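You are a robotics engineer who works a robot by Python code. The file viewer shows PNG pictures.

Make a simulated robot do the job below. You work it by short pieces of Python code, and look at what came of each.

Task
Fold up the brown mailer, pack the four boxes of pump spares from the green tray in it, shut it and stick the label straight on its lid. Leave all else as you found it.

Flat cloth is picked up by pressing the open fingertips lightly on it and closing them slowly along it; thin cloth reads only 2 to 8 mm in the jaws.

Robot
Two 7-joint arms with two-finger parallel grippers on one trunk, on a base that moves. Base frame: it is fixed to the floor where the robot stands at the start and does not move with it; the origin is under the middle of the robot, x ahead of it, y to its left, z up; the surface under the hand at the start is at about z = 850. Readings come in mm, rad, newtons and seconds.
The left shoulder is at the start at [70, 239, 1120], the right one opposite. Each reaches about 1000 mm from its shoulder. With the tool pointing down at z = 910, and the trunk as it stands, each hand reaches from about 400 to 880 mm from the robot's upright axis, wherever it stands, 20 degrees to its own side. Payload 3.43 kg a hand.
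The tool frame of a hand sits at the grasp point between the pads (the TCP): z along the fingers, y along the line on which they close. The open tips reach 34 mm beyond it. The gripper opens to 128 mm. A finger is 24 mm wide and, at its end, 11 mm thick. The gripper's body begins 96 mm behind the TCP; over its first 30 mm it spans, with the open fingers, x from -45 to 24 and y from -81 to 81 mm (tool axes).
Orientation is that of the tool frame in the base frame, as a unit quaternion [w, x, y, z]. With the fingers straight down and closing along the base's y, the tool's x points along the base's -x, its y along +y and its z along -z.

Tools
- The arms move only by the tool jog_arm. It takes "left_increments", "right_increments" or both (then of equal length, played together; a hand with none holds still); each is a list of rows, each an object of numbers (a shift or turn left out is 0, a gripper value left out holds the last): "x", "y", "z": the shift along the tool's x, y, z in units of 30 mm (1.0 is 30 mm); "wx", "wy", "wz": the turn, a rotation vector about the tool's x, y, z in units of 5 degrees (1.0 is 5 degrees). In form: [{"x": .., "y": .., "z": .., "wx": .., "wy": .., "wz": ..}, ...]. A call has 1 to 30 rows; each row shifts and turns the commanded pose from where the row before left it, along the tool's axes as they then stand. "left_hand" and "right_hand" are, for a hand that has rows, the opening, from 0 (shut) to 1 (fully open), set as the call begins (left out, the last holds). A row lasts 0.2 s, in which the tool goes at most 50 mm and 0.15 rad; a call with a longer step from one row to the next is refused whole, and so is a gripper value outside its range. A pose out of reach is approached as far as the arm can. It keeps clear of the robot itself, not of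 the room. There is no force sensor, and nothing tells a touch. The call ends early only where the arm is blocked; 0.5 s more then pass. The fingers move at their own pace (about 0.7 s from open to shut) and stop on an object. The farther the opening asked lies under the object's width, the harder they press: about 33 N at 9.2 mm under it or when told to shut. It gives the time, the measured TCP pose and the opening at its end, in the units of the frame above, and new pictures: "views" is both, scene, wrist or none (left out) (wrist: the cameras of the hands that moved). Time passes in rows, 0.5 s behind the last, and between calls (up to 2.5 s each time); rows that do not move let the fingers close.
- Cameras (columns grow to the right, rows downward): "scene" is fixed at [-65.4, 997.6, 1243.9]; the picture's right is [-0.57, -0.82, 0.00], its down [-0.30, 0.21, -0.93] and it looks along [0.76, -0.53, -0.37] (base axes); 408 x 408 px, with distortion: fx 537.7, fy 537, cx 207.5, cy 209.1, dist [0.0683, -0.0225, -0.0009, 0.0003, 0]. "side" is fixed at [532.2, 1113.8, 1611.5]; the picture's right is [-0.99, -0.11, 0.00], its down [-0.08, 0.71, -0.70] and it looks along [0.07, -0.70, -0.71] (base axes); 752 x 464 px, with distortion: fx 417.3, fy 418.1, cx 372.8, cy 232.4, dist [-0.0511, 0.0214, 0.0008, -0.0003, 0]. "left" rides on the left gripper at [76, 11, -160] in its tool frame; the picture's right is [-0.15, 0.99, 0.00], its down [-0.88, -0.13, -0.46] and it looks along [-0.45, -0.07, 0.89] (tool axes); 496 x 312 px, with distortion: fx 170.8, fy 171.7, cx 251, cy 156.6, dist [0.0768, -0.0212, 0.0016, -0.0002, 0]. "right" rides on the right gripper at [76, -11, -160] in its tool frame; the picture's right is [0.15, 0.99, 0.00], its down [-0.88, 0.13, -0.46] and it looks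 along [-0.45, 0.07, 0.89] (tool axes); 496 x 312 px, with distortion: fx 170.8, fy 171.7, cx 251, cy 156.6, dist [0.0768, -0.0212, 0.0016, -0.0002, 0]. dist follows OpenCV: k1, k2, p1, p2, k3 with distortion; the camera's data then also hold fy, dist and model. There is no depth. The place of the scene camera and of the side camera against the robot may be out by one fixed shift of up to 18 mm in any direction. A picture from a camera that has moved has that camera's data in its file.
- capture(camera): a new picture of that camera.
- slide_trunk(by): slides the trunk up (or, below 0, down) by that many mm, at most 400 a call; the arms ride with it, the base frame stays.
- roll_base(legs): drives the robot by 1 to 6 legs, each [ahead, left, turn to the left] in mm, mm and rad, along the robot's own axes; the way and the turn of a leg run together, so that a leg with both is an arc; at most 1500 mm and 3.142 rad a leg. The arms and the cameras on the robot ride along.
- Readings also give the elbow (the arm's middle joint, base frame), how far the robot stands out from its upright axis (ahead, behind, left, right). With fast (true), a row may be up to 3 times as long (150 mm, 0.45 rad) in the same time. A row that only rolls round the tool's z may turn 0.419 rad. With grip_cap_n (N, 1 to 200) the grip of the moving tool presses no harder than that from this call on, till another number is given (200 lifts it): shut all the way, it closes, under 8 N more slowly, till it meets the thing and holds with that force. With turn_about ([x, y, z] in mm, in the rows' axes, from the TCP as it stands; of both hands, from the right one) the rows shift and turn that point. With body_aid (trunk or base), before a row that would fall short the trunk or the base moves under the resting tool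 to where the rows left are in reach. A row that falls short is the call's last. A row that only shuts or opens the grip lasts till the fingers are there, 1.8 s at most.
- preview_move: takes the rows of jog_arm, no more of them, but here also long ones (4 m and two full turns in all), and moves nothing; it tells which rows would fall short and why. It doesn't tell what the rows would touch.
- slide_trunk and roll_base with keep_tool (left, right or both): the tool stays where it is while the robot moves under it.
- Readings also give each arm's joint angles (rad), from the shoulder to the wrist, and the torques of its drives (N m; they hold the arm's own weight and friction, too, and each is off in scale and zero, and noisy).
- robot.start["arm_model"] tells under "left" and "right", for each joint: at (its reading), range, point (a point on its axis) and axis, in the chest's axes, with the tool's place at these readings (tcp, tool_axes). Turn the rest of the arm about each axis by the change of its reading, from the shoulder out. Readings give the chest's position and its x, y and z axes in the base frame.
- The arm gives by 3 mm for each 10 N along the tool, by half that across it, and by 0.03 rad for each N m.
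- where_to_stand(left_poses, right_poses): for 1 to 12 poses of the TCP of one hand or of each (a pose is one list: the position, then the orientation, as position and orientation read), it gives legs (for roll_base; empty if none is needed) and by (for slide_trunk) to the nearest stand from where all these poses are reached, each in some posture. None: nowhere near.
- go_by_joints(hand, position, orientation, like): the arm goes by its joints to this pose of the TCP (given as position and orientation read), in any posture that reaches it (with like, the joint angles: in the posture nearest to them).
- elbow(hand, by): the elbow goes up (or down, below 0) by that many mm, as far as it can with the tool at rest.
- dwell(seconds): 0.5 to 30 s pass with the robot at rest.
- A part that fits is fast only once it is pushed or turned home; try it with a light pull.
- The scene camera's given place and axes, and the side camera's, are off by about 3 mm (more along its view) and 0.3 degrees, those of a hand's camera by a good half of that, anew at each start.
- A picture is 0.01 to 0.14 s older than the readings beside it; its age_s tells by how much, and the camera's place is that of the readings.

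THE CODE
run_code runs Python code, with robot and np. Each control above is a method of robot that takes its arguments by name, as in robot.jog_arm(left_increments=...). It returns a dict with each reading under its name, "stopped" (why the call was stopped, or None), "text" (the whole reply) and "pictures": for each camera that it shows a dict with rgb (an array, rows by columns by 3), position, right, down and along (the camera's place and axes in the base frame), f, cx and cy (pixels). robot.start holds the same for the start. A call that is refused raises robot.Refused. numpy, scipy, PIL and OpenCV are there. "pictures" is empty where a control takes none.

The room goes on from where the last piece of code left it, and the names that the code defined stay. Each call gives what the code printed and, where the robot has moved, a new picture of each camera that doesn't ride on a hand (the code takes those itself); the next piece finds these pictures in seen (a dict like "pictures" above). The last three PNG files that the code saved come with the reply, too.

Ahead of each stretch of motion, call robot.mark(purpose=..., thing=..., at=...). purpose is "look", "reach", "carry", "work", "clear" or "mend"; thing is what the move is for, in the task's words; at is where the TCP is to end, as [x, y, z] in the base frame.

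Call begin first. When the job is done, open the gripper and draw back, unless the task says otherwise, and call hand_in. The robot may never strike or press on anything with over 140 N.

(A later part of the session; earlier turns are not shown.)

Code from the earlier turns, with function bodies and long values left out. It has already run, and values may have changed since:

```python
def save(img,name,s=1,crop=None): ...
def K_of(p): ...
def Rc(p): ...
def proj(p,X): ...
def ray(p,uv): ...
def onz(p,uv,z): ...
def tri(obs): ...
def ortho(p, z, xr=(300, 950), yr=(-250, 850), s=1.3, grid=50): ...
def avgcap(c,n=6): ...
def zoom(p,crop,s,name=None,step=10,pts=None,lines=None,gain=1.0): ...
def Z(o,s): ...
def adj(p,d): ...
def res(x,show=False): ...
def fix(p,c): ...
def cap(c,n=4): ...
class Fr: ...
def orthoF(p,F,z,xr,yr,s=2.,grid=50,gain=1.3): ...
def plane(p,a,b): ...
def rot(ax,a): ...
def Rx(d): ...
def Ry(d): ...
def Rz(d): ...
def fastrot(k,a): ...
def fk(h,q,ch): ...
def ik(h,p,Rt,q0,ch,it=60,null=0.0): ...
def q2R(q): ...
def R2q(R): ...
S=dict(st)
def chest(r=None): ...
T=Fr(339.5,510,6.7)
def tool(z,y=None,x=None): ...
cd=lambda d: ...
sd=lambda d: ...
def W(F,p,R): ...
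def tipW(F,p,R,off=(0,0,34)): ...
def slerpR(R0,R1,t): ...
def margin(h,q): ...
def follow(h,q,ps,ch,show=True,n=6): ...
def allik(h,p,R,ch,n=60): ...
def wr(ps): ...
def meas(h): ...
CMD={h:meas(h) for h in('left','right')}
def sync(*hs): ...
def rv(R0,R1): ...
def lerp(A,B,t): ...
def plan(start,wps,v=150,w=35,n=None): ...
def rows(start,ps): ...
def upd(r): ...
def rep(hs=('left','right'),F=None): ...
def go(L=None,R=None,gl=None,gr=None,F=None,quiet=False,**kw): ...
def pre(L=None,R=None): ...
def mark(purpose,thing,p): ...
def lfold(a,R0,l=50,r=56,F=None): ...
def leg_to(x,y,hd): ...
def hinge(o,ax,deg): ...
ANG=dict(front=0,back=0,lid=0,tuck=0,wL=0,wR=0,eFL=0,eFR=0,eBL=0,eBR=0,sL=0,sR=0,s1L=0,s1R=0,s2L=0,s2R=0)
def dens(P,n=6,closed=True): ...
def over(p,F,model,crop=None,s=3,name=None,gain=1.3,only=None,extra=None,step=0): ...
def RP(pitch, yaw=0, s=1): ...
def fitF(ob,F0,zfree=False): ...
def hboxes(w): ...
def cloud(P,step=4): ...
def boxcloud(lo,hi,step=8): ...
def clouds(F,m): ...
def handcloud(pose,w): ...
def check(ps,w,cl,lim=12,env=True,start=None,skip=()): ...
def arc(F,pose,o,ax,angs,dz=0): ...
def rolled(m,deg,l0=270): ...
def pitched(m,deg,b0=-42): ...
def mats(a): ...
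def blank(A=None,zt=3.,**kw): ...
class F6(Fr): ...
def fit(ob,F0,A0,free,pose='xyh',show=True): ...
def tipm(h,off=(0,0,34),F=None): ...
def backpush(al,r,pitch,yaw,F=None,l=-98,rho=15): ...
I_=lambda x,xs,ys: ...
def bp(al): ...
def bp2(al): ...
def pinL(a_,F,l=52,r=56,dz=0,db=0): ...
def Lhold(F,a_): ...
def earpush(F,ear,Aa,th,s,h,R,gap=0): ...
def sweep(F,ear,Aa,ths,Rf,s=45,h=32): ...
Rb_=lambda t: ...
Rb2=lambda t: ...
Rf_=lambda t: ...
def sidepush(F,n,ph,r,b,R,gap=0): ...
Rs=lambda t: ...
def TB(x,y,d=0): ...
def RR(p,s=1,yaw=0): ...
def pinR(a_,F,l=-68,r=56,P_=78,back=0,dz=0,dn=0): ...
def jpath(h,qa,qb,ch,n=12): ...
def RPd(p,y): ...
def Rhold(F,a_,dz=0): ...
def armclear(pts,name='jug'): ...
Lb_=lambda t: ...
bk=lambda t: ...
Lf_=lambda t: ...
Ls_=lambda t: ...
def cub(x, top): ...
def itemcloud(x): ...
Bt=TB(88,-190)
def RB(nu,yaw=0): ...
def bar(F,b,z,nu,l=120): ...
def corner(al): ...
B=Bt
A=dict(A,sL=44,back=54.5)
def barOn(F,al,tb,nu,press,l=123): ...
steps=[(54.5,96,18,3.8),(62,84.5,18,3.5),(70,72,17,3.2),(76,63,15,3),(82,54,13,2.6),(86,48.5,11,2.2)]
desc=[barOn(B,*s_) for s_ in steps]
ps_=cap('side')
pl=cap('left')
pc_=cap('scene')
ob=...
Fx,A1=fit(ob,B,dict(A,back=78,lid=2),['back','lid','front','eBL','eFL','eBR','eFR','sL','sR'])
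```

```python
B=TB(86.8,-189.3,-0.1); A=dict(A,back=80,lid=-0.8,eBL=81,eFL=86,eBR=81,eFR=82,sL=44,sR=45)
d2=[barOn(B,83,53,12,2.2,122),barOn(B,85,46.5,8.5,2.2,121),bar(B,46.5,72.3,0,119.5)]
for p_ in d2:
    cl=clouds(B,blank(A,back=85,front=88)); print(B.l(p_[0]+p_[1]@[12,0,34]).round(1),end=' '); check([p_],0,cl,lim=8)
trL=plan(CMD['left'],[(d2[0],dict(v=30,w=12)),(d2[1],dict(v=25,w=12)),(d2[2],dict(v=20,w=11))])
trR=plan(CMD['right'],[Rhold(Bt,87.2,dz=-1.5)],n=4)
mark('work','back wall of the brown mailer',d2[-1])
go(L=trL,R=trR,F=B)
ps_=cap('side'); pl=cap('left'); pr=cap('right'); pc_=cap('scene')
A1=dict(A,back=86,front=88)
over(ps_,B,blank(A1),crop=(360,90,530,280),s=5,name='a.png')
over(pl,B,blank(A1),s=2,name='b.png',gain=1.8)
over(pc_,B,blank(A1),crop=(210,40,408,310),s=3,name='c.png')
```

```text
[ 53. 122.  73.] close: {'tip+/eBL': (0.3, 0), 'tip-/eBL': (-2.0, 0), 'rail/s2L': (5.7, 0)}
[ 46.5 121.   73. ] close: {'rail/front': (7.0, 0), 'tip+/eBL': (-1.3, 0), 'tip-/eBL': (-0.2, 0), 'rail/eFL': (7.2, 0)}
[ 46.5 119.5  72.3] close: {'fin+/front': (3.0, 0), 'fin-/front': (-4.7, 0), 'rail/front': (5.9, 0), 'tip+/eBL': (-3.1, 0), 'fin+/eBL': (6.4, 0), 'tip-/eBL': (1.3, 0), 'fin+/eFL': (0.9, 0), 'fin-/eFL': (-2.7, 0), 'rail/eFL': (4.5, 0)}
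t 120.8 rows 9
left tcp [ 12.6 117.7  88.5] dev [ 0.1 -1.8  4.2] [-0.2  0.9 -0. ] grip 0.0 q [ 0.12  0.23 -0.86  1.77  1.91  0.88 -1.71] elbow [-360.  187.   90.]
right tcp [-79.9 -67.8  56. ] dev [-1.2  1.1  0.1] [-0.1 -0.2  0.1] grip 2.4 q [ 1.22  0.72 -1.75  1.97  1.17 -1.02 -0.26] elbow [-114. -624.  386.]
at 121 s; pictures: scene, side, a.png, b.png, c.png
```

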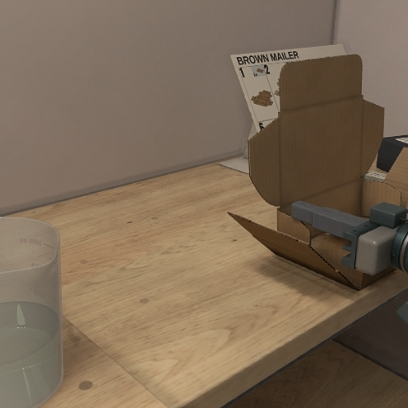

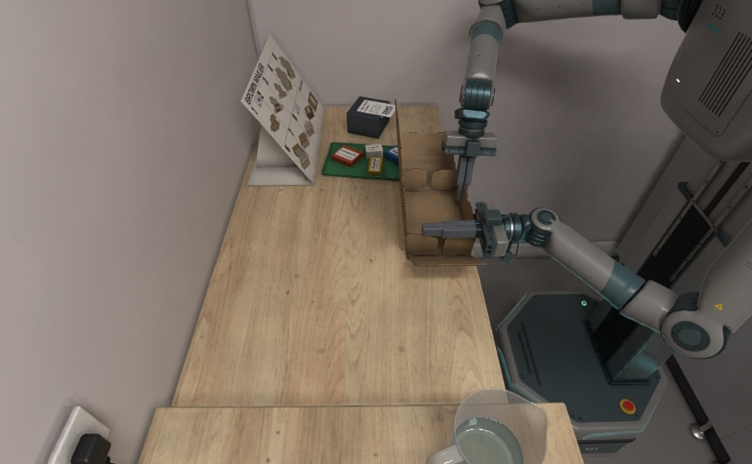

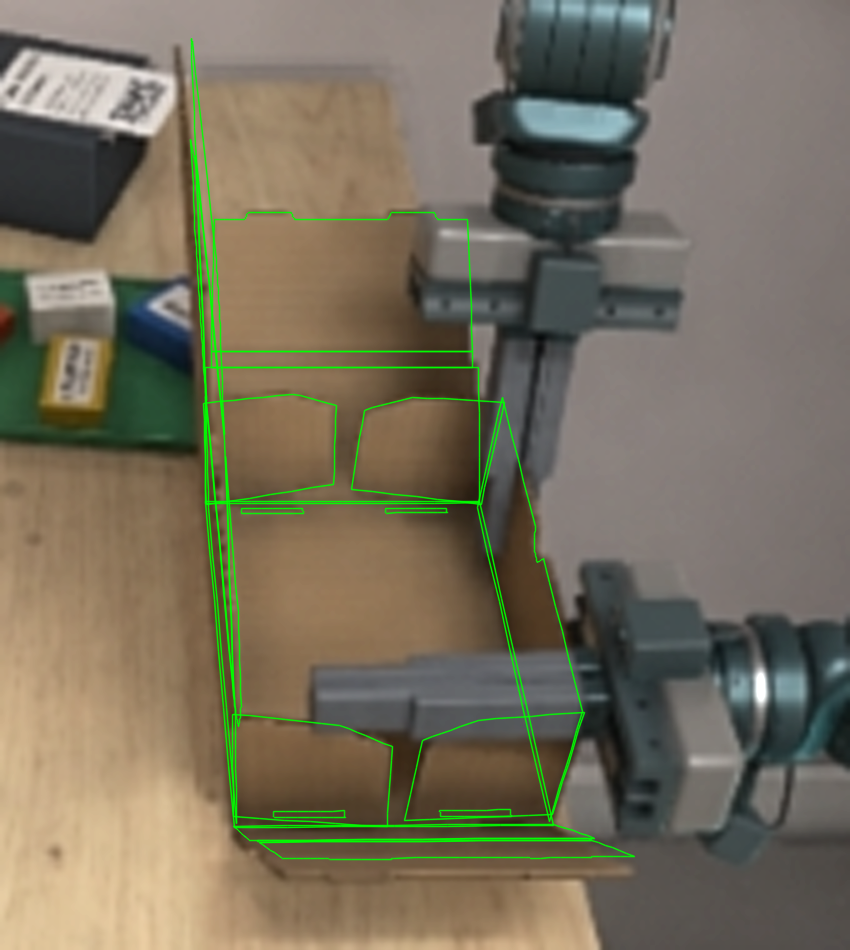

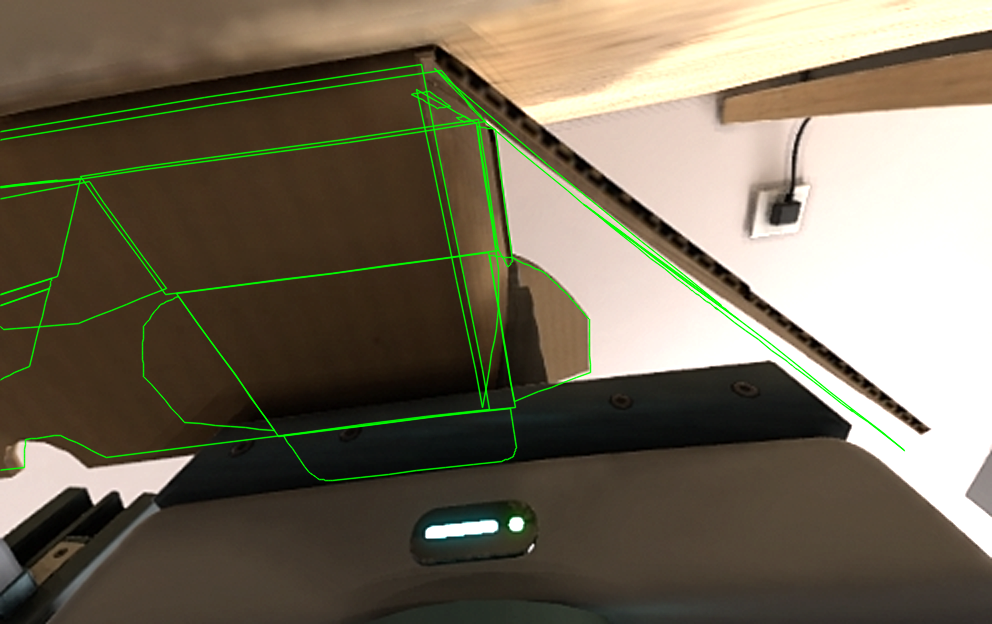

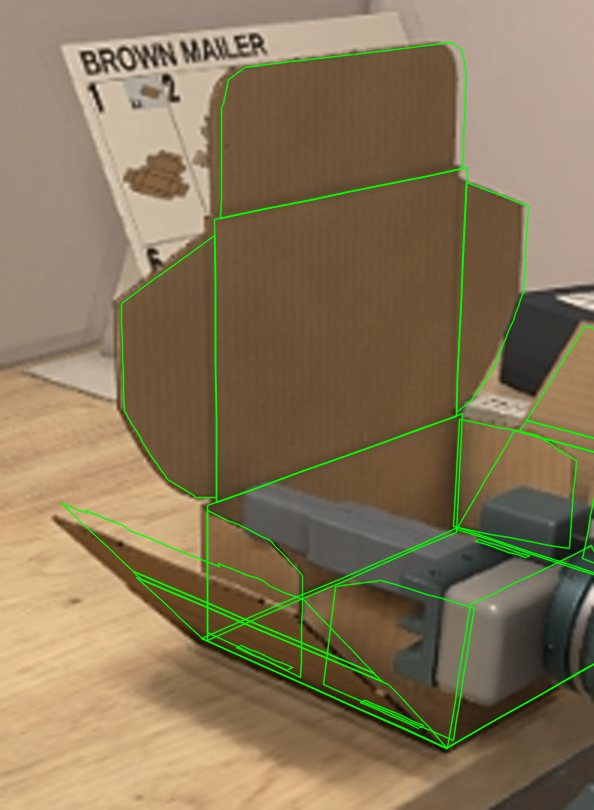

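```python
A=dict(A,back=85,front=87,sL=40,sR=44)
def endpose(F,n,b,u,z,p,off,yaw=0):   # point 'off' (tool y towards the upper finger) at (u inward of the side crease, z)
    s=1 if n=='R' else -1; R_=RR(p,s,yaw); o=np.array(off,float); o[1]*=s
    return tipW(F,(b,-s*(120-u),z),R_,off=o)
def chain(s,s1,s2,d):
    dirv=lambda a:np.array([sd(a),cd(a)])
    a0=s-90; p1=np.array([0,1.5])+75.5*dirv(a0); p2=p1+9*dirv(a0+s1); a=a0+s1+s2
    return p2+d*dirv(a)+1.5*dirv(a-90)
WO=46
def rollpath(F,n,b,s0,w=WO):
    out=[];st=[]
    for s,s1,s2,p in ((s0-7,0,0,36),(58,3,1,31),(72,12,7,27),(82,19,13,25)):
        c=chain(s,s1,s2,35); out.append(endpose(F,n,b,c[0],c[1],p,(0,w/2+11,34))); st.append((max(s,s0),s1,s2))
    for p,z,psi in ((26,62.5,42),(35,60,61),(50,55,92),(65,48,118),(80,37,137),(90,27,149)):
        out.append(endpose(F,n,b,-1.8-z*.03,z,p,(0,-w/2,34))); st.append((88.3,psi*.51,psi*.49))
    return out,st
rp,stt=rollpath(B,'R',-12,44)
Lc_=handcloud(meas('left'),0)
for p_,s_ in zip(rp,stt):
    cl=clouds(B,blank(A,sR=s_[0],s1R=s_[1],s2R=s_[2],eBR=88,eFR=88)); cl['L']=Lc_
    print(np.round(s_),(B.l(p_[0]+p_[1]@[0,WO/2,34])+[0,120,0]).round(0),(B.l(p_[0]+p_[1]@[0,-WO/2,34])+[0,120,0]).round(0),end=' '); check([p_],WO,cl,lim=10)
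up_=(CMD['right'][0]-CMD['right'][1][:,2]*68,CMD['right'][1])
Rm=slerpR(B.R.T@up_[1],RR(36),.62)
wayR=[(up_,dict(v=110,r=15,w=40)),(W(B,(-128,-200,112),Rm),dict(v=170,w=40,r=30)),(W(B,B.l(rp[0][0])+[-92,-4,6],RR(36)),dict(v=150,w=40,r=25)),(rp[0],dict(v=130,w=40))]
trR=plan(CMD['right'],wayR); print(len(trR))
cl=clouds(B,blank(A)); cl['L']=Lc_; check(trR,WO,cl,lim=18)
o_=follow('right',np.array(S['right_joint angles']),[w_[0] for w_ in wayR]+rp[1::2],chest())
pre(R=trR+rp)
```

```text
[44  0  0] [ -12. -103.   63.] [ -12. -130.   26.] close: {'tip-/tray': (5.3, 0)}
[58  3  1] [-12. -68.  94.] [-12. -91.  55.] close: {'tip+/s2R': (3.2, 0)}
[72 12  7] [-12. -30. 107.] [-12. -51.  66.] close: {'tip+/s2R': (3.2, 0)}
[82 19 13] [-12.  -1. 108.] [-12. -20.  66.] close: {'tip+/s2R': (3.1, 0)}
[88. 21. 21.] [-12.  16. 104.] [-12.  -4.  62.] close: {'tip-/eFR': (6.2, 0), 'tip-/sR': (3.5, 0), 'tip+/s2R': (1.4, 0)}
[88. 31. 30.] [-12.  23.  98.] [-12.  -4.  60.] close: {'tip-/eFR': (6.1, 0), 'tip-/sR': (3.7, 0), 'tip+/s2R': (2.1, 0)}
[88. 47. 45.] [-12.  32.  85.] [-12.  -3.  55.] close: {'tip-/eFR': (6.0, 0), 'tip-/sR': (3.7, 0), 'tip+/s2R': (2.9, 0)}
[88. 60. 58.] [-12.  38.  67.] [-12.  -3.  48.] close: {'tip-/eBR': (9.7, 0), 'tip-/eFR': (5.7, 0), 'tip-/sR': (3.6, 0), 'tip+/s2R': (3.4, 0)}
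[88. 70. 67.] [-12.  42.  45.] [-12.  -3.  37.] close: {'tip-/eBR': (8.7, 0), 'tip-/eFR': (5.4, 0), 'tip-/sR': (3.4, 0), 'fin-/sR': (8.9, 0), 'tip-/s1R': (7.9, 0), 'fin-/s1R': (7.9, 0), 'tip+/s2R': (2.8, 0)}
[88. 76. 73.] [-12.  43.  27.] [-12.  -3.  27.] close: {'tip-/eBR': (7.8, 0), 'tip-/eFR': (5.1, 0), 'fin-/eFR': (5.2, 0), 'tip-/sR': (2.3, 0), 'fin-/sR': (1.9, 0), 'fin-/s1R': (0.8, 0), 'tip+/s2R': (4.3, 0), 'fin-/s2R': (7.8, 0)}
20
close: {'tip-/front': (5.9, 4.5), 'tip-/eFR': (6.1, 4.5), 'fin-/s2R': (15.1, 10), 'tip+/s2R': (14.4, 15.5), 'fin+/s2R': (14.1, 15.5), 'tip-/tray': (5.3, 19), 'tip-/table': (17.6, 19), 'tip-/blue': (12.4, 19)}
  right 0.0 0.45 [ 1.28  0.8  -1.67  2.06  1.28 -1.13 -0.29] elbow [-124. -652.  413.]
  right 0.0 0.47 [ 1.05  1.15 -1.51  1.91  1.92 -0.93 -0.17] elbow [-256. -746.  407.]
  right 0.0 0.53 [ 0.74  1.18 -1.28  1.6   2.33 -0.94 -0.16] elbow [-296. -752.  371.]
  right 0.0 0.55 [ 0.77  0.97 -1.12  1.29  2.23 -1.15 -0.12] elbow [-236. -703.  326.]
  right 0.0 0.64 [ 0.69  0.93 -0.96  1.36  2.2  -1.17 -0.04] elbow [-243. -696.  306.]
  right 0.0 0.67 [ 0.6   0.83 -0.84  1.43  2.15 -1.14  0.03] elbow [-241. -668.  268.]
  right 0.0 0.75 [ 0.67  0.83 -0.91  1.55  1.93 -1.08  0.26] elbow [-227. -668.  280.]
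  right 0.0 0.78 [ 0.93  0.77 -1.19  1.74  1.41 -1.22  0.83] elbow [-163. -646.  322.]
  right 0.0 0.52 [ 1.09  0.58 -1.45  1.71  1.15 -1.49  1.12] elbow [ -98. -577.  338.]
preview: every row is in reach
at 121 s; pictures: scene, side
```

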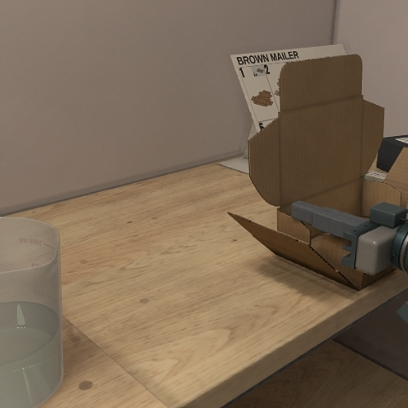

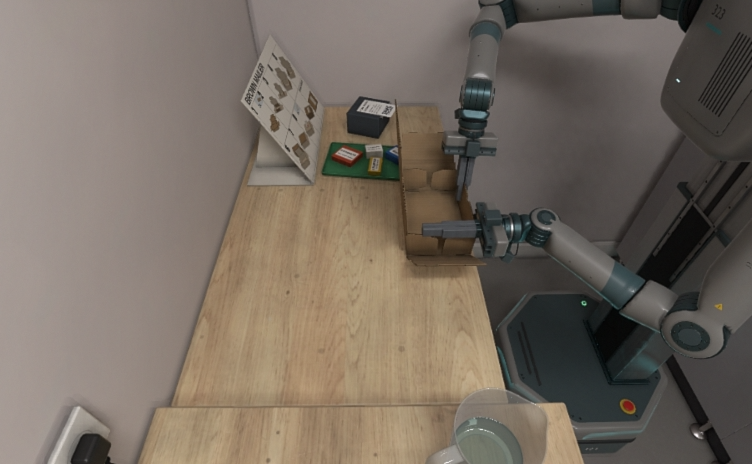

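```python
c=chain(44,0,0,35); rp[0]=endpose(B,'R',-12,c[0]-12,c[1]+1,35,(0,WO/2+11,34))
up_=(CMD['right'][0]-CMD['right'][1][:,2]*78,CMD['right'][1])
wayR=[(up_,dict(v=120,r=15,w=40)),(W(B,(-132,-200,120),Rm),dict(v=170,w=40,r=30)),(W(B,B.l(rp[0][0])+[-92,-4,3],RR(35)),dict(v=150,w=40,r=25)),(rp[0],dict(v=130,w=40))]
trR=[CMD['right']]+plan(CMD['right'],wayR)
cl=clouds(B,blank(A)); cl['L']=Lc_; out=check(trR,WO,cl,lim=18)
assert min(v_[0] for v_ in out.values())>4
mark('reach','right inner wall of the brown mailer',trR[-1])
go(R=trR,gr=WO/128,F=B); rep(('left',),B)
ps_=cap('side'); pl=cap('left'); pr=cap('right'); pc_=cap('scene')
over(ps_,B,blank(A),crop=(360,90,530,280),s=5,name='a.png')
over(pr,B,blank(A),s=2,name='b.png',gain=1.5)
over(pc_,B,blank(A),crop=(210,40,408,310),s=3,name='c.png')
```

```text
close: {'tip-/front': (13.9, 5.5), 'tip-/eFR': (15.1, 5.5), 'tip+/s2R': (9.2, 16.5), 'fin+/s2R': (12.1, 19.5), 'tip-/tray': (16.9, 20), 'tip-/blue': (17.1, 20)}
t 126.0 rows 21
right tcp [ -13.3 -266.5   77.4] dev [-1.3 -0.1  1.3] [-0.   0.1  0.2] grip 46.0 q [ 1.    1.02 -1.5   1.32  2.48 -1.04 -0.24] elbow [-220. -713.  374.]
left tcp [ 11.9 117.1  88.3] dev [-0.6 -2.4  4. ] [-0.3  0.8  0.2] grip 0.0 q [ 0.12  0.22 -0.86  1.76  1.9   0.89 -1.7 ] elbow [-360.  186.   94.]
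at 126 s; pictures: scene, side, a.png, b.png, c.png
```

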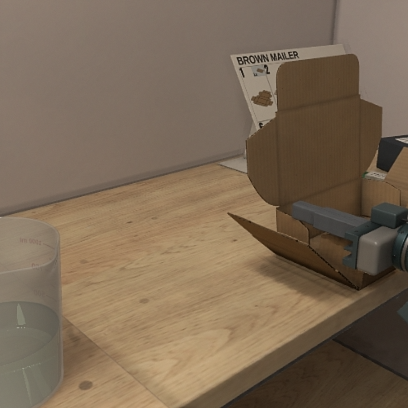

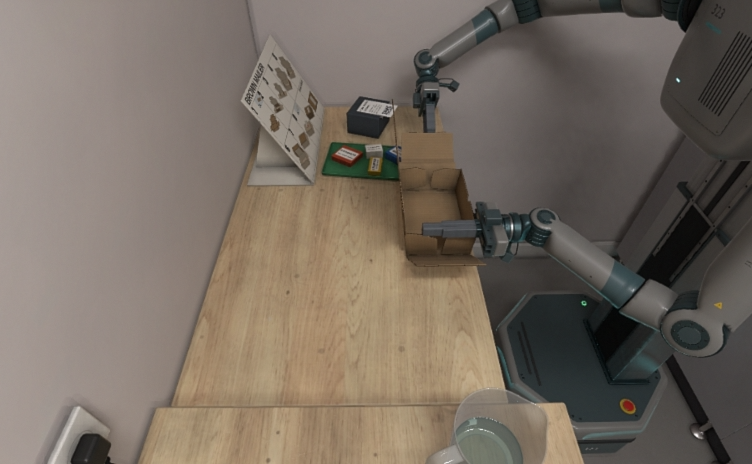

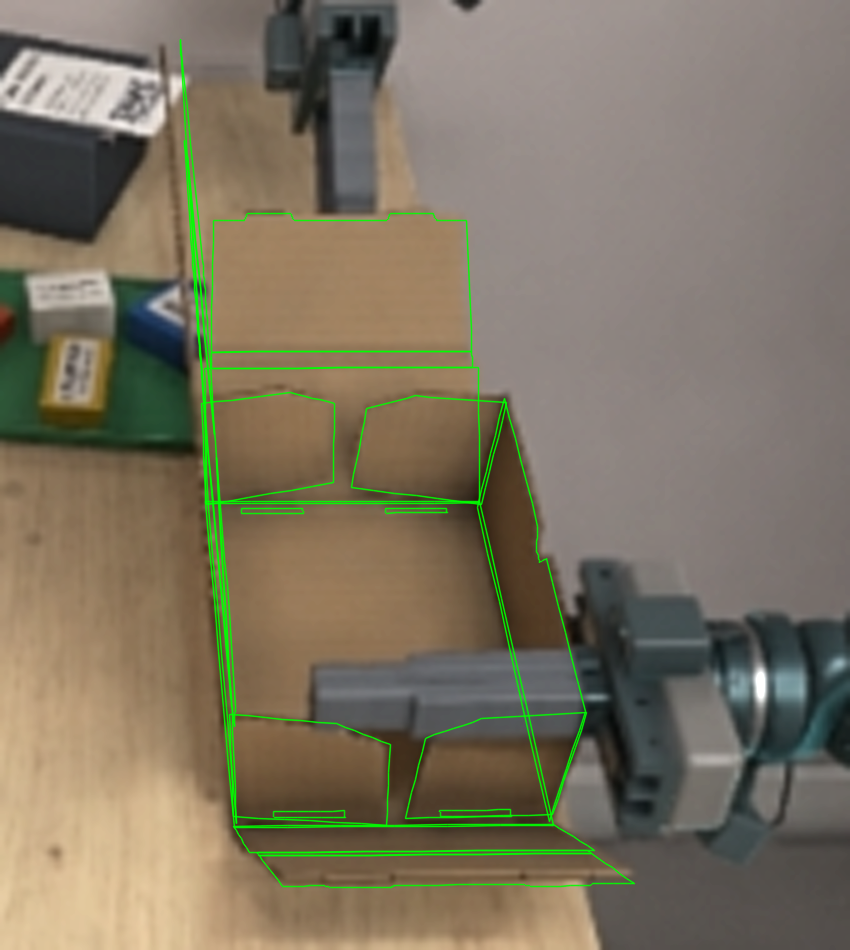

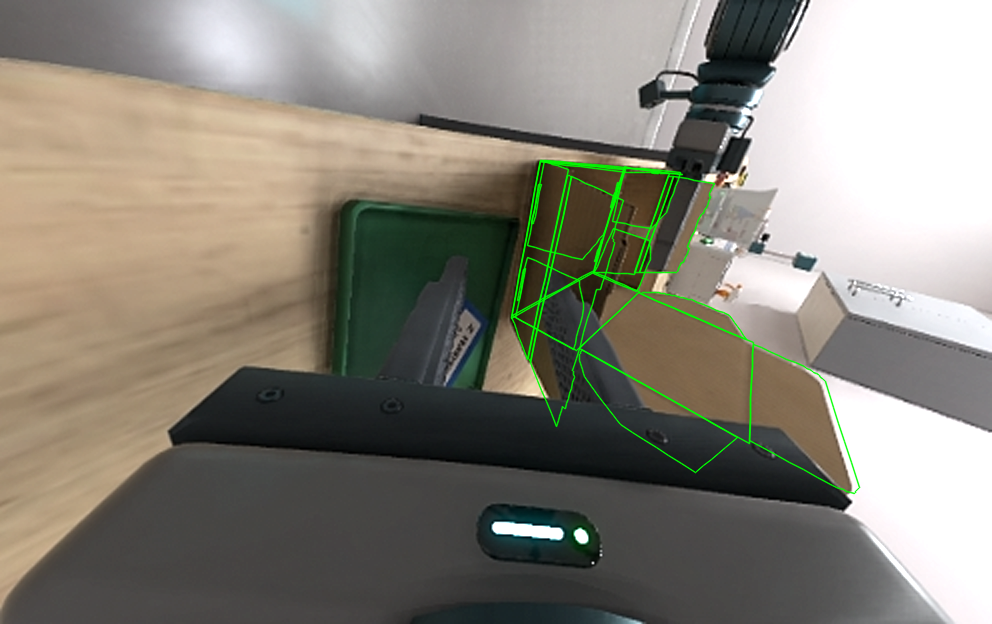

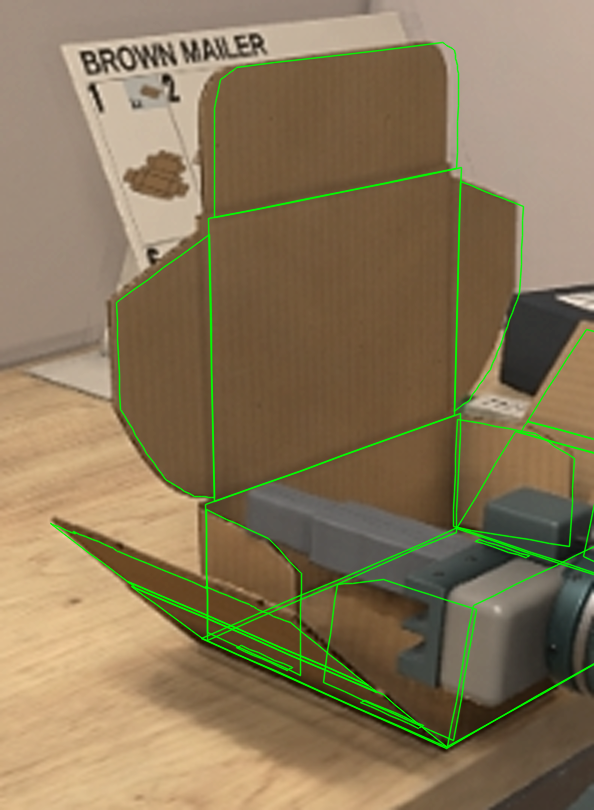

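```python
Ld=arc(B,CMD['left'],(-80,0,72.3),[0,1,0],[0.9])[0]
trR=plan(CMD['right'],[(p_,dict(v=65,w=25)) for p_ in rp[1:6]])
mark('work','right inner wall of the brown mailer',trR[-1])
go(L=plan(CMD['left'],[Ld],n=3),R=trR,F=B)
ps_=cap('side'); pl=cap('left'); pr=cap('right'); pc_=cap('scene')
A1=dict(A,sR=88,s1R=31,s2R=30,eBR=88,eFR=88)
over(ps_,B,blank(A1),crop=(360,90,530,280),s=5,name='a.png')
over(pr,B,blank(A1),crop=(150,20,400,220),s=4,name='b.png',gain=1.6)
over(pc_,B,blank(A1),crop=(210,40,408,310),s=3,name='c.png')
```

```text
t 129.2 rows 13
left tcp [ 12.1 117.9  89.1] dev [-0.5 -1.6  6.3] [-0.2  0.2  0.1] grip 0.0 q [ 0.12  0.23 -0.85  1.77  1.92  0.89 -1.71] elbow [-360.  186.   91.]
right tcp [ -12.9 -139.9   99.4] dev [-0.9 -1.6  1.1] [ 0.2 -0.1 -0. ] grip 45.6 q [ 1.01  0.93 -1.47  1.56  2.28 -0.82  0.07] elbow [-191. -693.  364.]
at 129 s; pictures: scene, side, a.png, b.png, c.png
```

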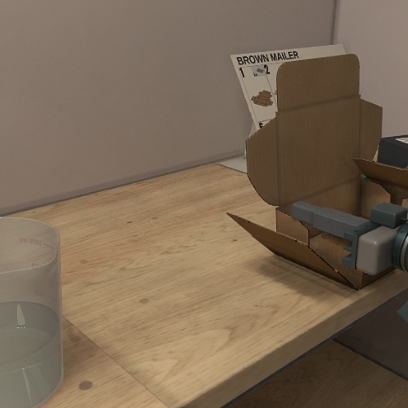

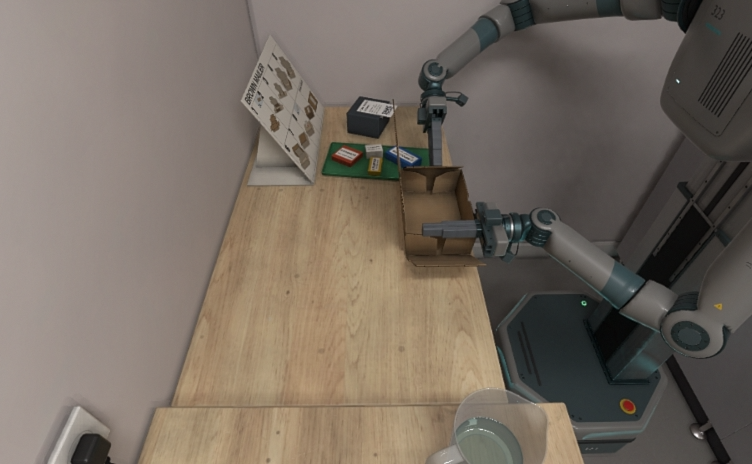

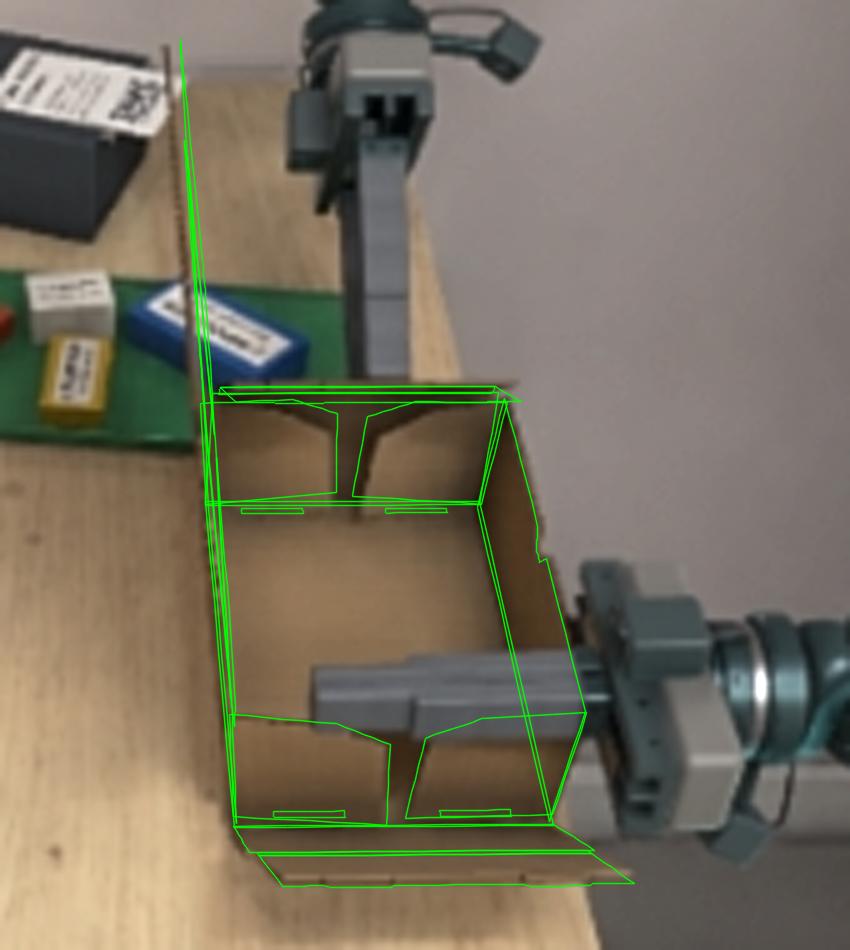

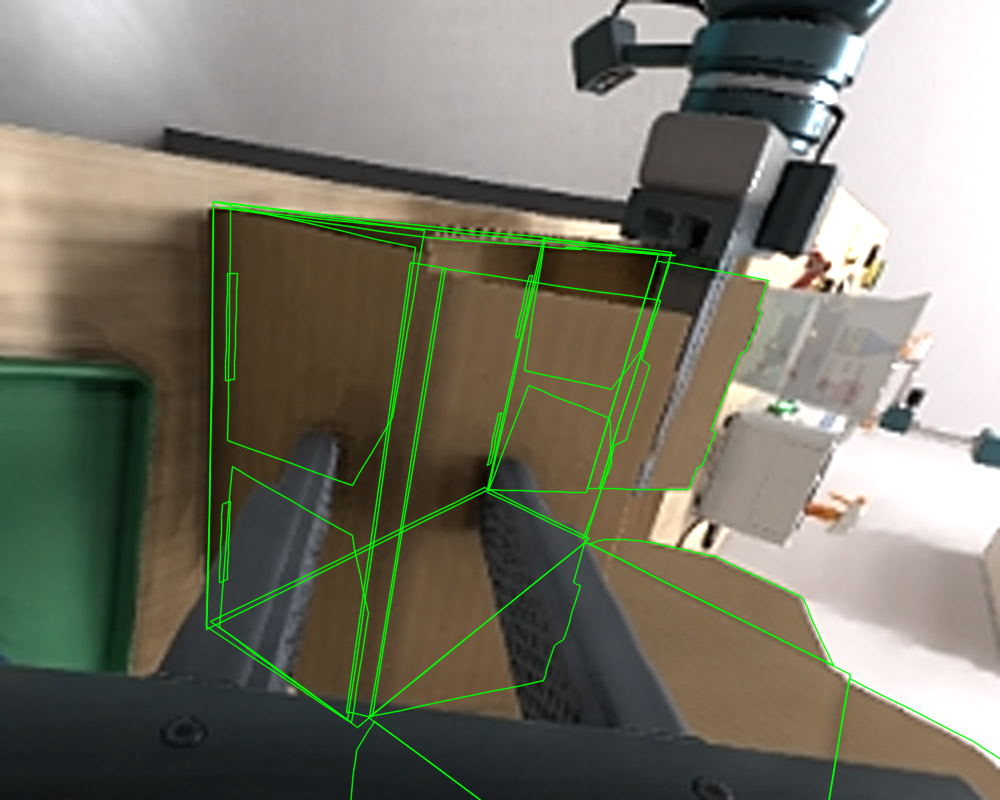

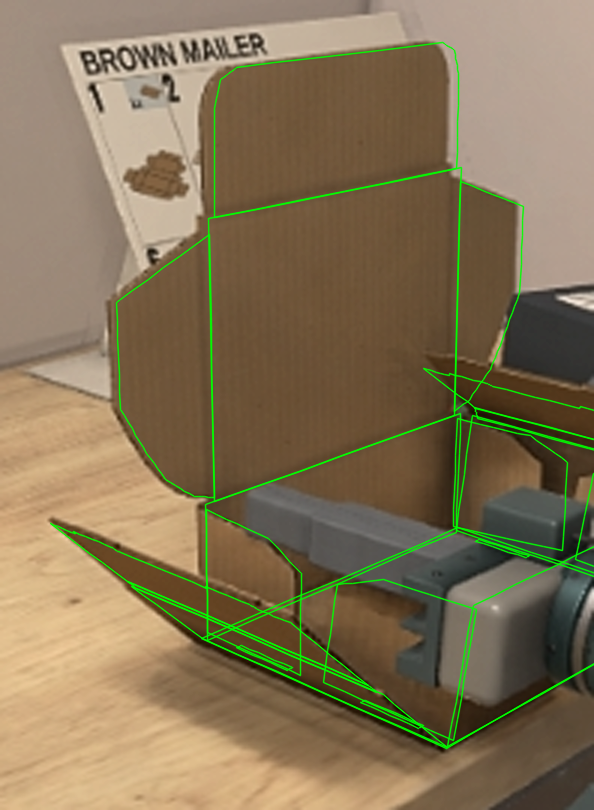

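```python
def upP(n,u,z,p,w=WO,b=-12,F=None): return endpose(F or B,n,b,u,z,p,(0,w/2,34))
r2=[upP('R',23.5,91,37),upP('R',25.3,84,39),upP('R',27,72,42)]
go(R=plan(CMD['right'],[(p_,dict(v=40,w=20)) for p_ in r2]),F=B); rep(('left',),B)
ps_=cap('side'); pl=cap('left'); pr=cap('right'); pc_=cap('scene')
A1=dict(A,sR=88,s1R=60,s2R=58,eBR=88,eFR=88)
over(ps_,B,blank(A1),crop=(380,130,500,240),s=8,name='a.png')
over(pr,B,blank(A1),crop=(150,20,400,220),s=4,name='b.png',gain=1.6)
zoom(pc_,(330,140,408,240),8,'c.png',gain=1.8,step=0)
```

```text
t 130.5 rows 4
right tcp [ -12.8 -133.4   80.7] dev [-0.8  0.2  3. ] [ 0.7 -0.4 -0.2] grip 46.4 q [ 1.09  0.91 -1.58  1.59  2.16 -0.76  0.2 ] elbow [-176. -683.  378.]
left tcp [ 12.  117.9  89. ] dev [-0.6 -1.6  6.2] [-0.2  0.2  0.3] grip 0.0 q [ 0.12  0.22 -0.85  1.77  1.92  0.89 -1.72] elbow [-361.  184.   93.]
at 131 s; pictures: scene, side, a.png, b.png, c.png
```

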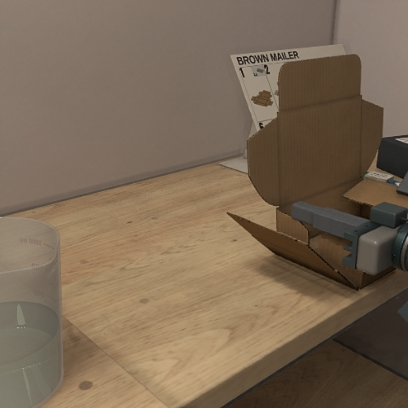

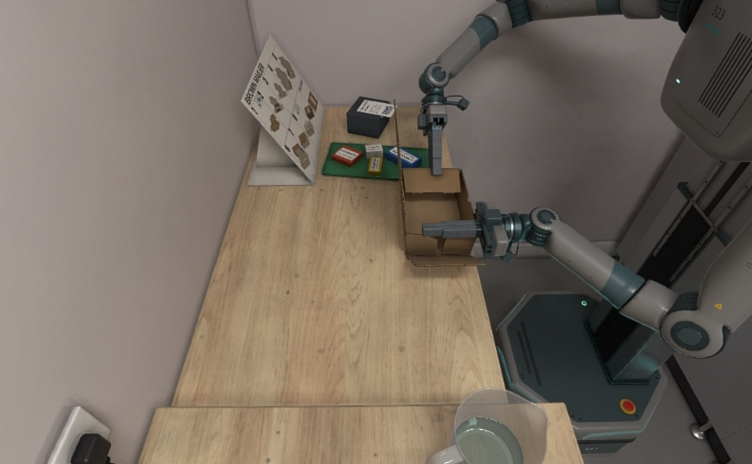

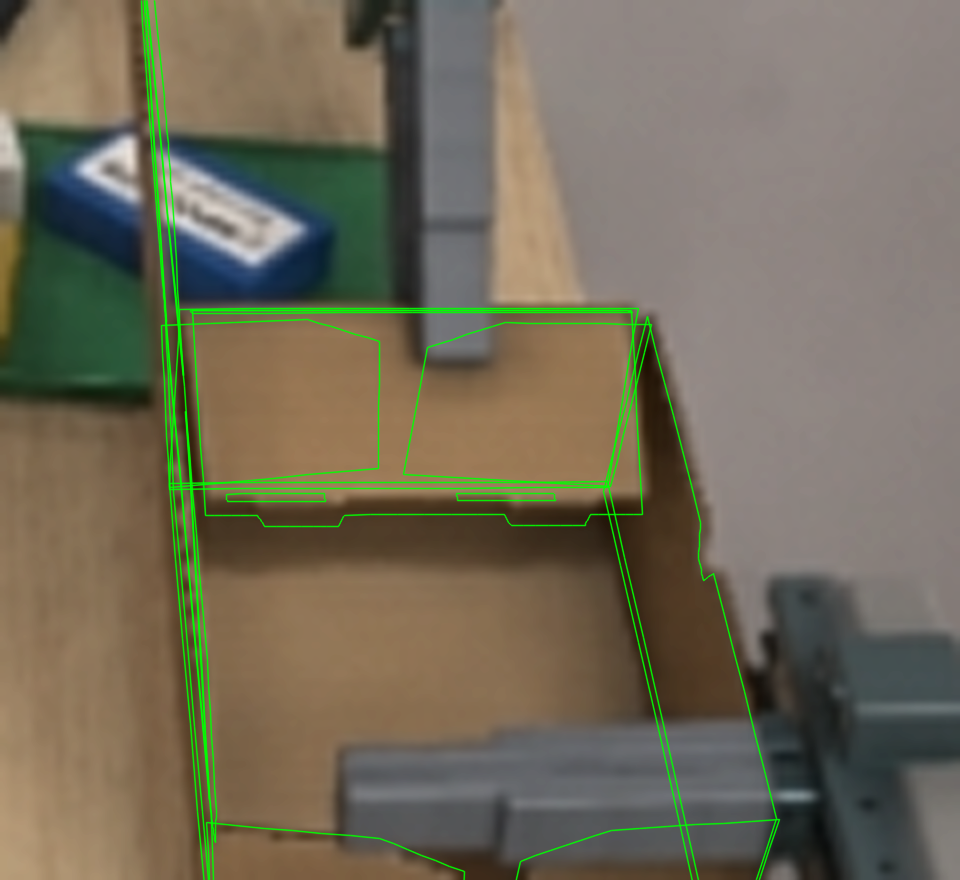

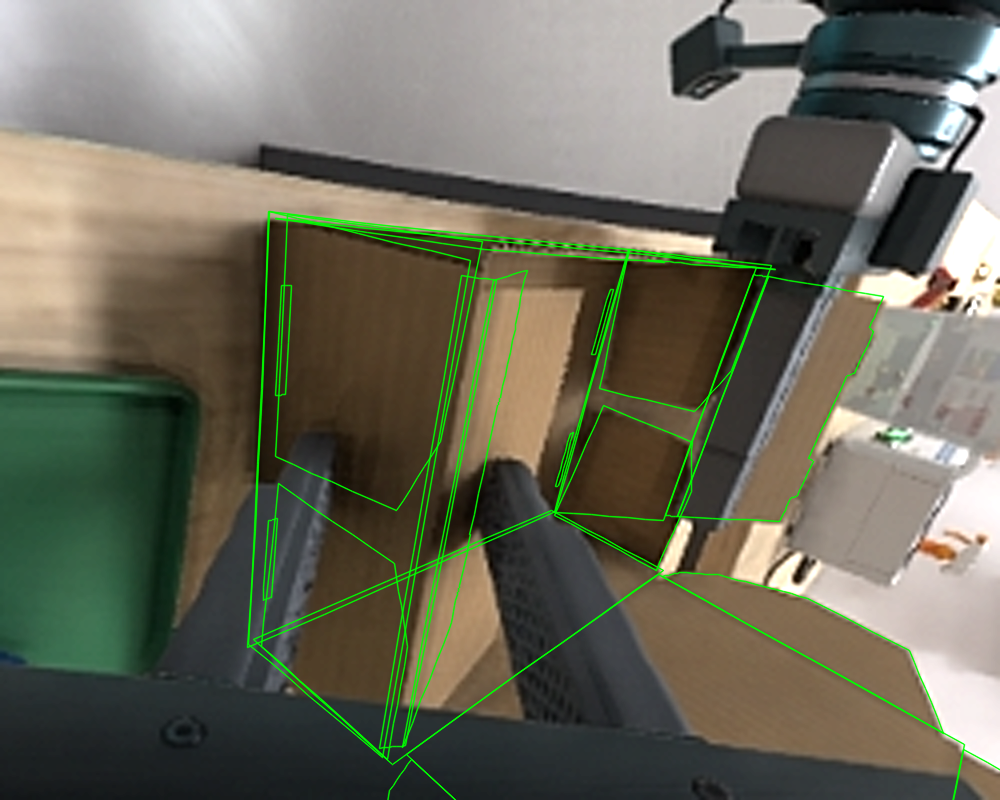

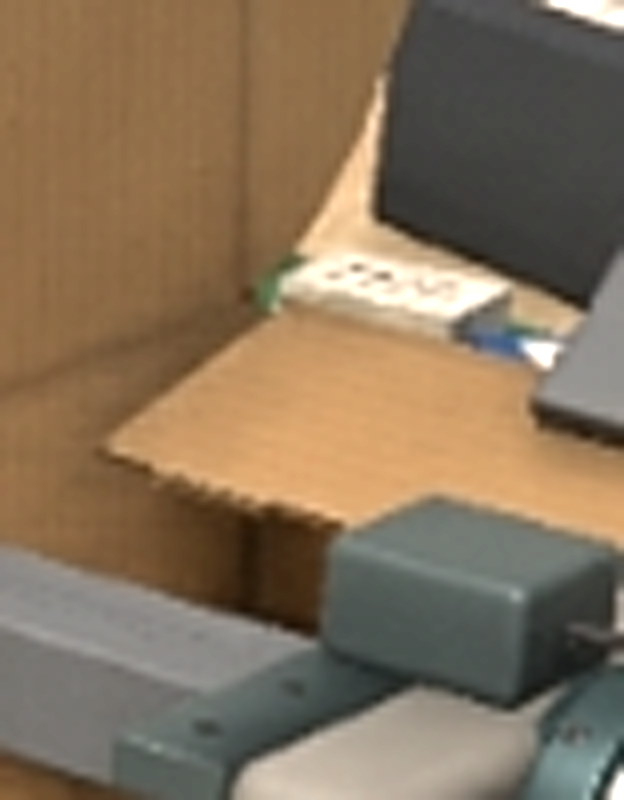

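```python
r3_=[upP('R',29,61,49),upP('R',34,50,61)]
go(R=plan(CMD['right'],[(p_,dict(v=35,w=22)) for p_ in r3_]),F=B); rep(('left',),B)
ps_=cap('side'); pl=cap('left'); pr=cap('right'); pc_=cap('scene')
A1=dict(A,sR=88,s1R=68,s2R=68,eBR=88,eFR=88)
over(ps_,B,blank(A1),crop=(380,130,500,240),s=8,name='a.png')
zoom(pr,(150,20,400,220),4,'b.png',gain=1.6,step=0)
zoom(pc_,(330,140,408,240),8,'c.png',gain=1.8,step=0)
```

```text
t 132.6 rows 6
right tcp [ -13.9 -121.3   71.5] dev [-1.9  1.3  2.9] [ 0.5 -0.3 -0. ] grip 46.0 q [ 1.31  0.82 -1.82  1.71  1.72 -0.77  0.72] elbow [-129. -659.  418.]
left tcp [ 12.6 118.1  88.7] dev [-0.1 -1.4  5.9] [-0.2  0.4  0.3] grip 0.0 q [ 0.12  0.22 -0.85  1.77  1.92  0.89 -1.72] elbow [-359.  184.   91.]
at 133 s; pictures: scene, side, a.png, b.png, c.png
```

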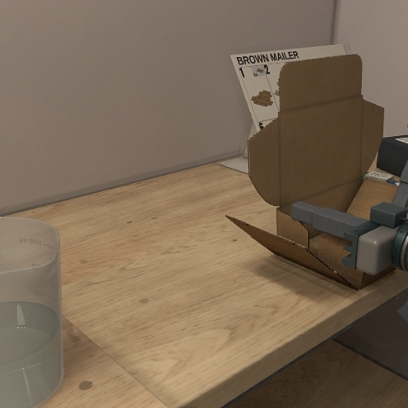

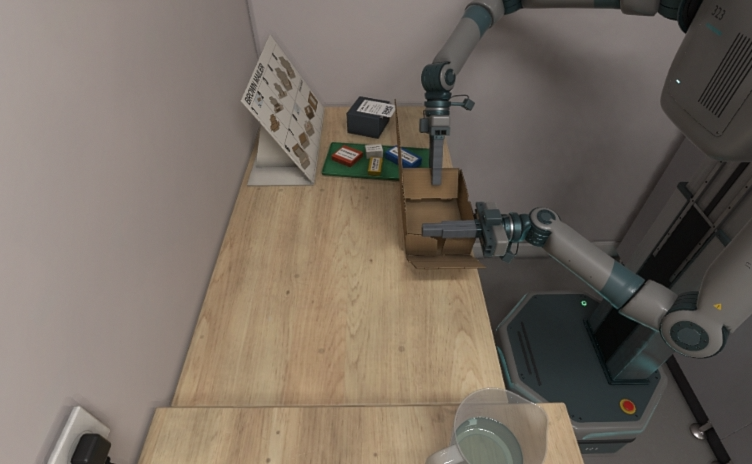

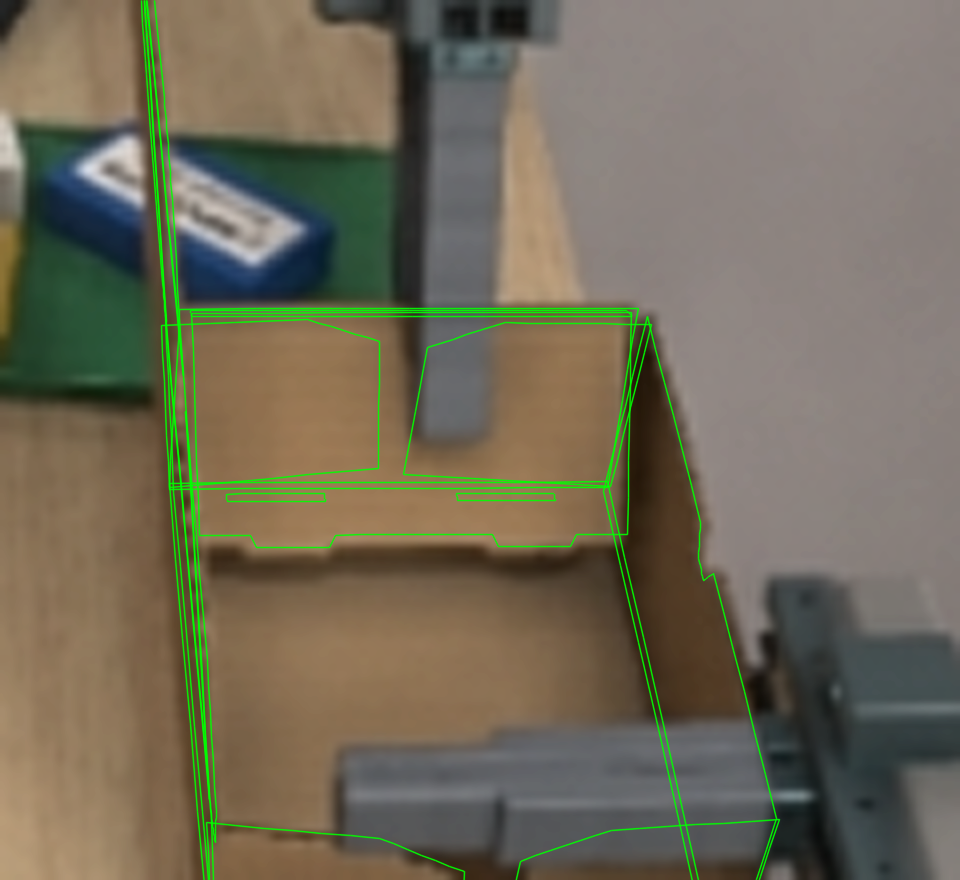

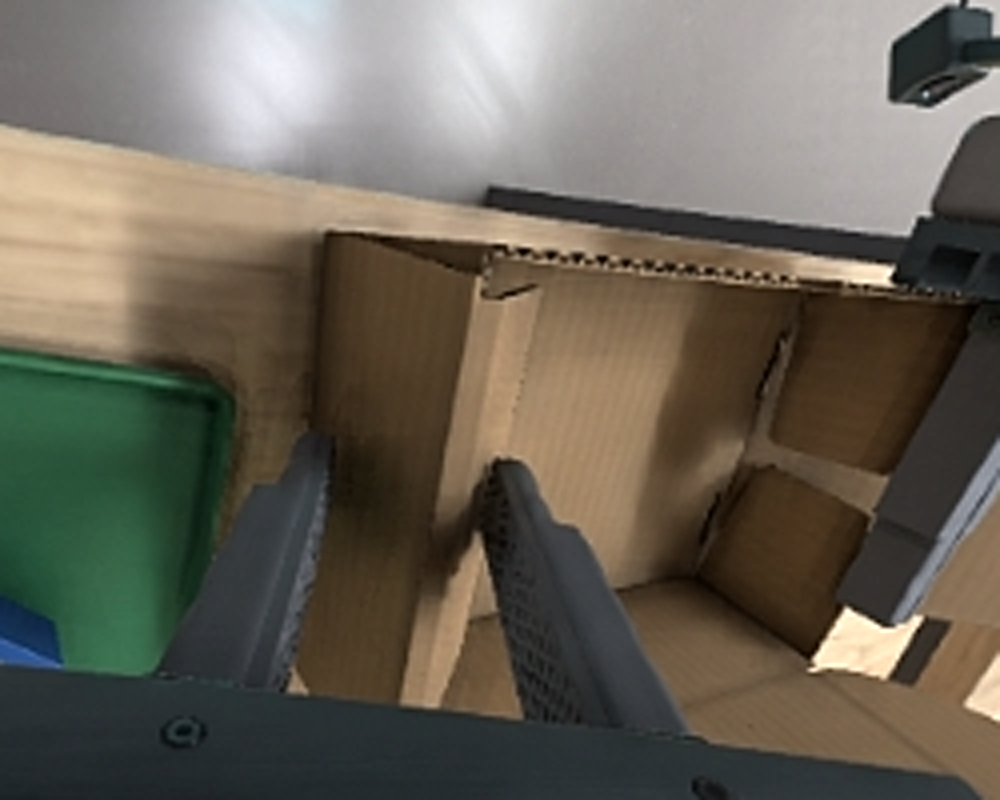

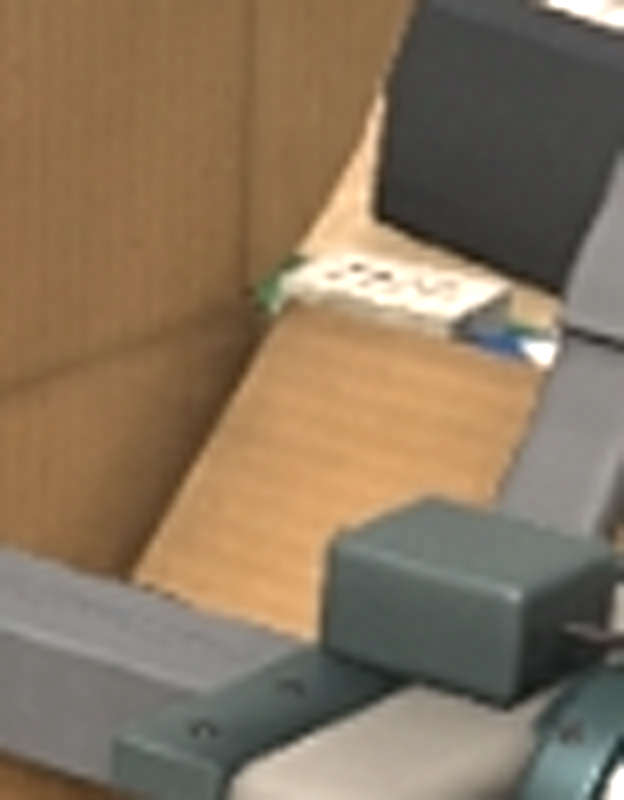

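```python
def astride(n,u,z,b=-12,F=None): return endpose(F or B,n,b,u,z,90,(0,0,34))
r4=[upP('R',37,38,77),upP('R',35.5,26,90)]
go(R=plan(CMD['right'],[(p_,dict(v=35,w=25)) for p_ in r4]),F=B)
pr0=cap('right',2)
go(R=plan(CMD['right'],[astride('R',4.3,26,-9)],n=3),gr=30/128,F=B); rep(('left',),B)
ps_=cap('side'); pl=cap('left'); pr=cap('right'); pc_=cap('scene')
A1=dict(A,sR=86,s1R=80,s2R=88,eBR=88,eFR=88)
over(ps_,B,blank(A1),crop=(380,130,500,240),s=8,name='a.png')
zoom(pr,(150,20,400,220),4,'b.png',gain=1.6,step=0)
zoom(pr0,(150,20,400,220),4,'c.png',gain=1.6,step=0)
```

```text
t 134.4 rows 7
right tcp [ -12.6 -106.1   61.9] dev [-0.6  1.4  1.9] [ 0.2 -0.1 -0.1] grip 46.2 q [ 1.49  0.55 -2.03  1.74  1.39 -1.09  1.25] elbow [ -54. -563.  460.]
t 135.5 rows 3
right tcp [ -12.  -113.9   60.5] dev [-3.   1.8  0.5] [0.3 0.1 0.1] grip 30.9 q [ 1.48  0.56 -2.03  1.74  1.4  -1.08  1.23] elbow [ -57. -568.  461.]
left tcp [ 12.4 116.8  88.5] dev [-0.3 -2.7  5.7] [-0.2  0.5  0.4] grip 0.0 q [ 0.12  0.22 -0.85  1.78  1.92  0.89 -1.73] elbow [-361.  186.   93.]
at 135 s; pictures: scene, side, a.png, b.png, c.png
```

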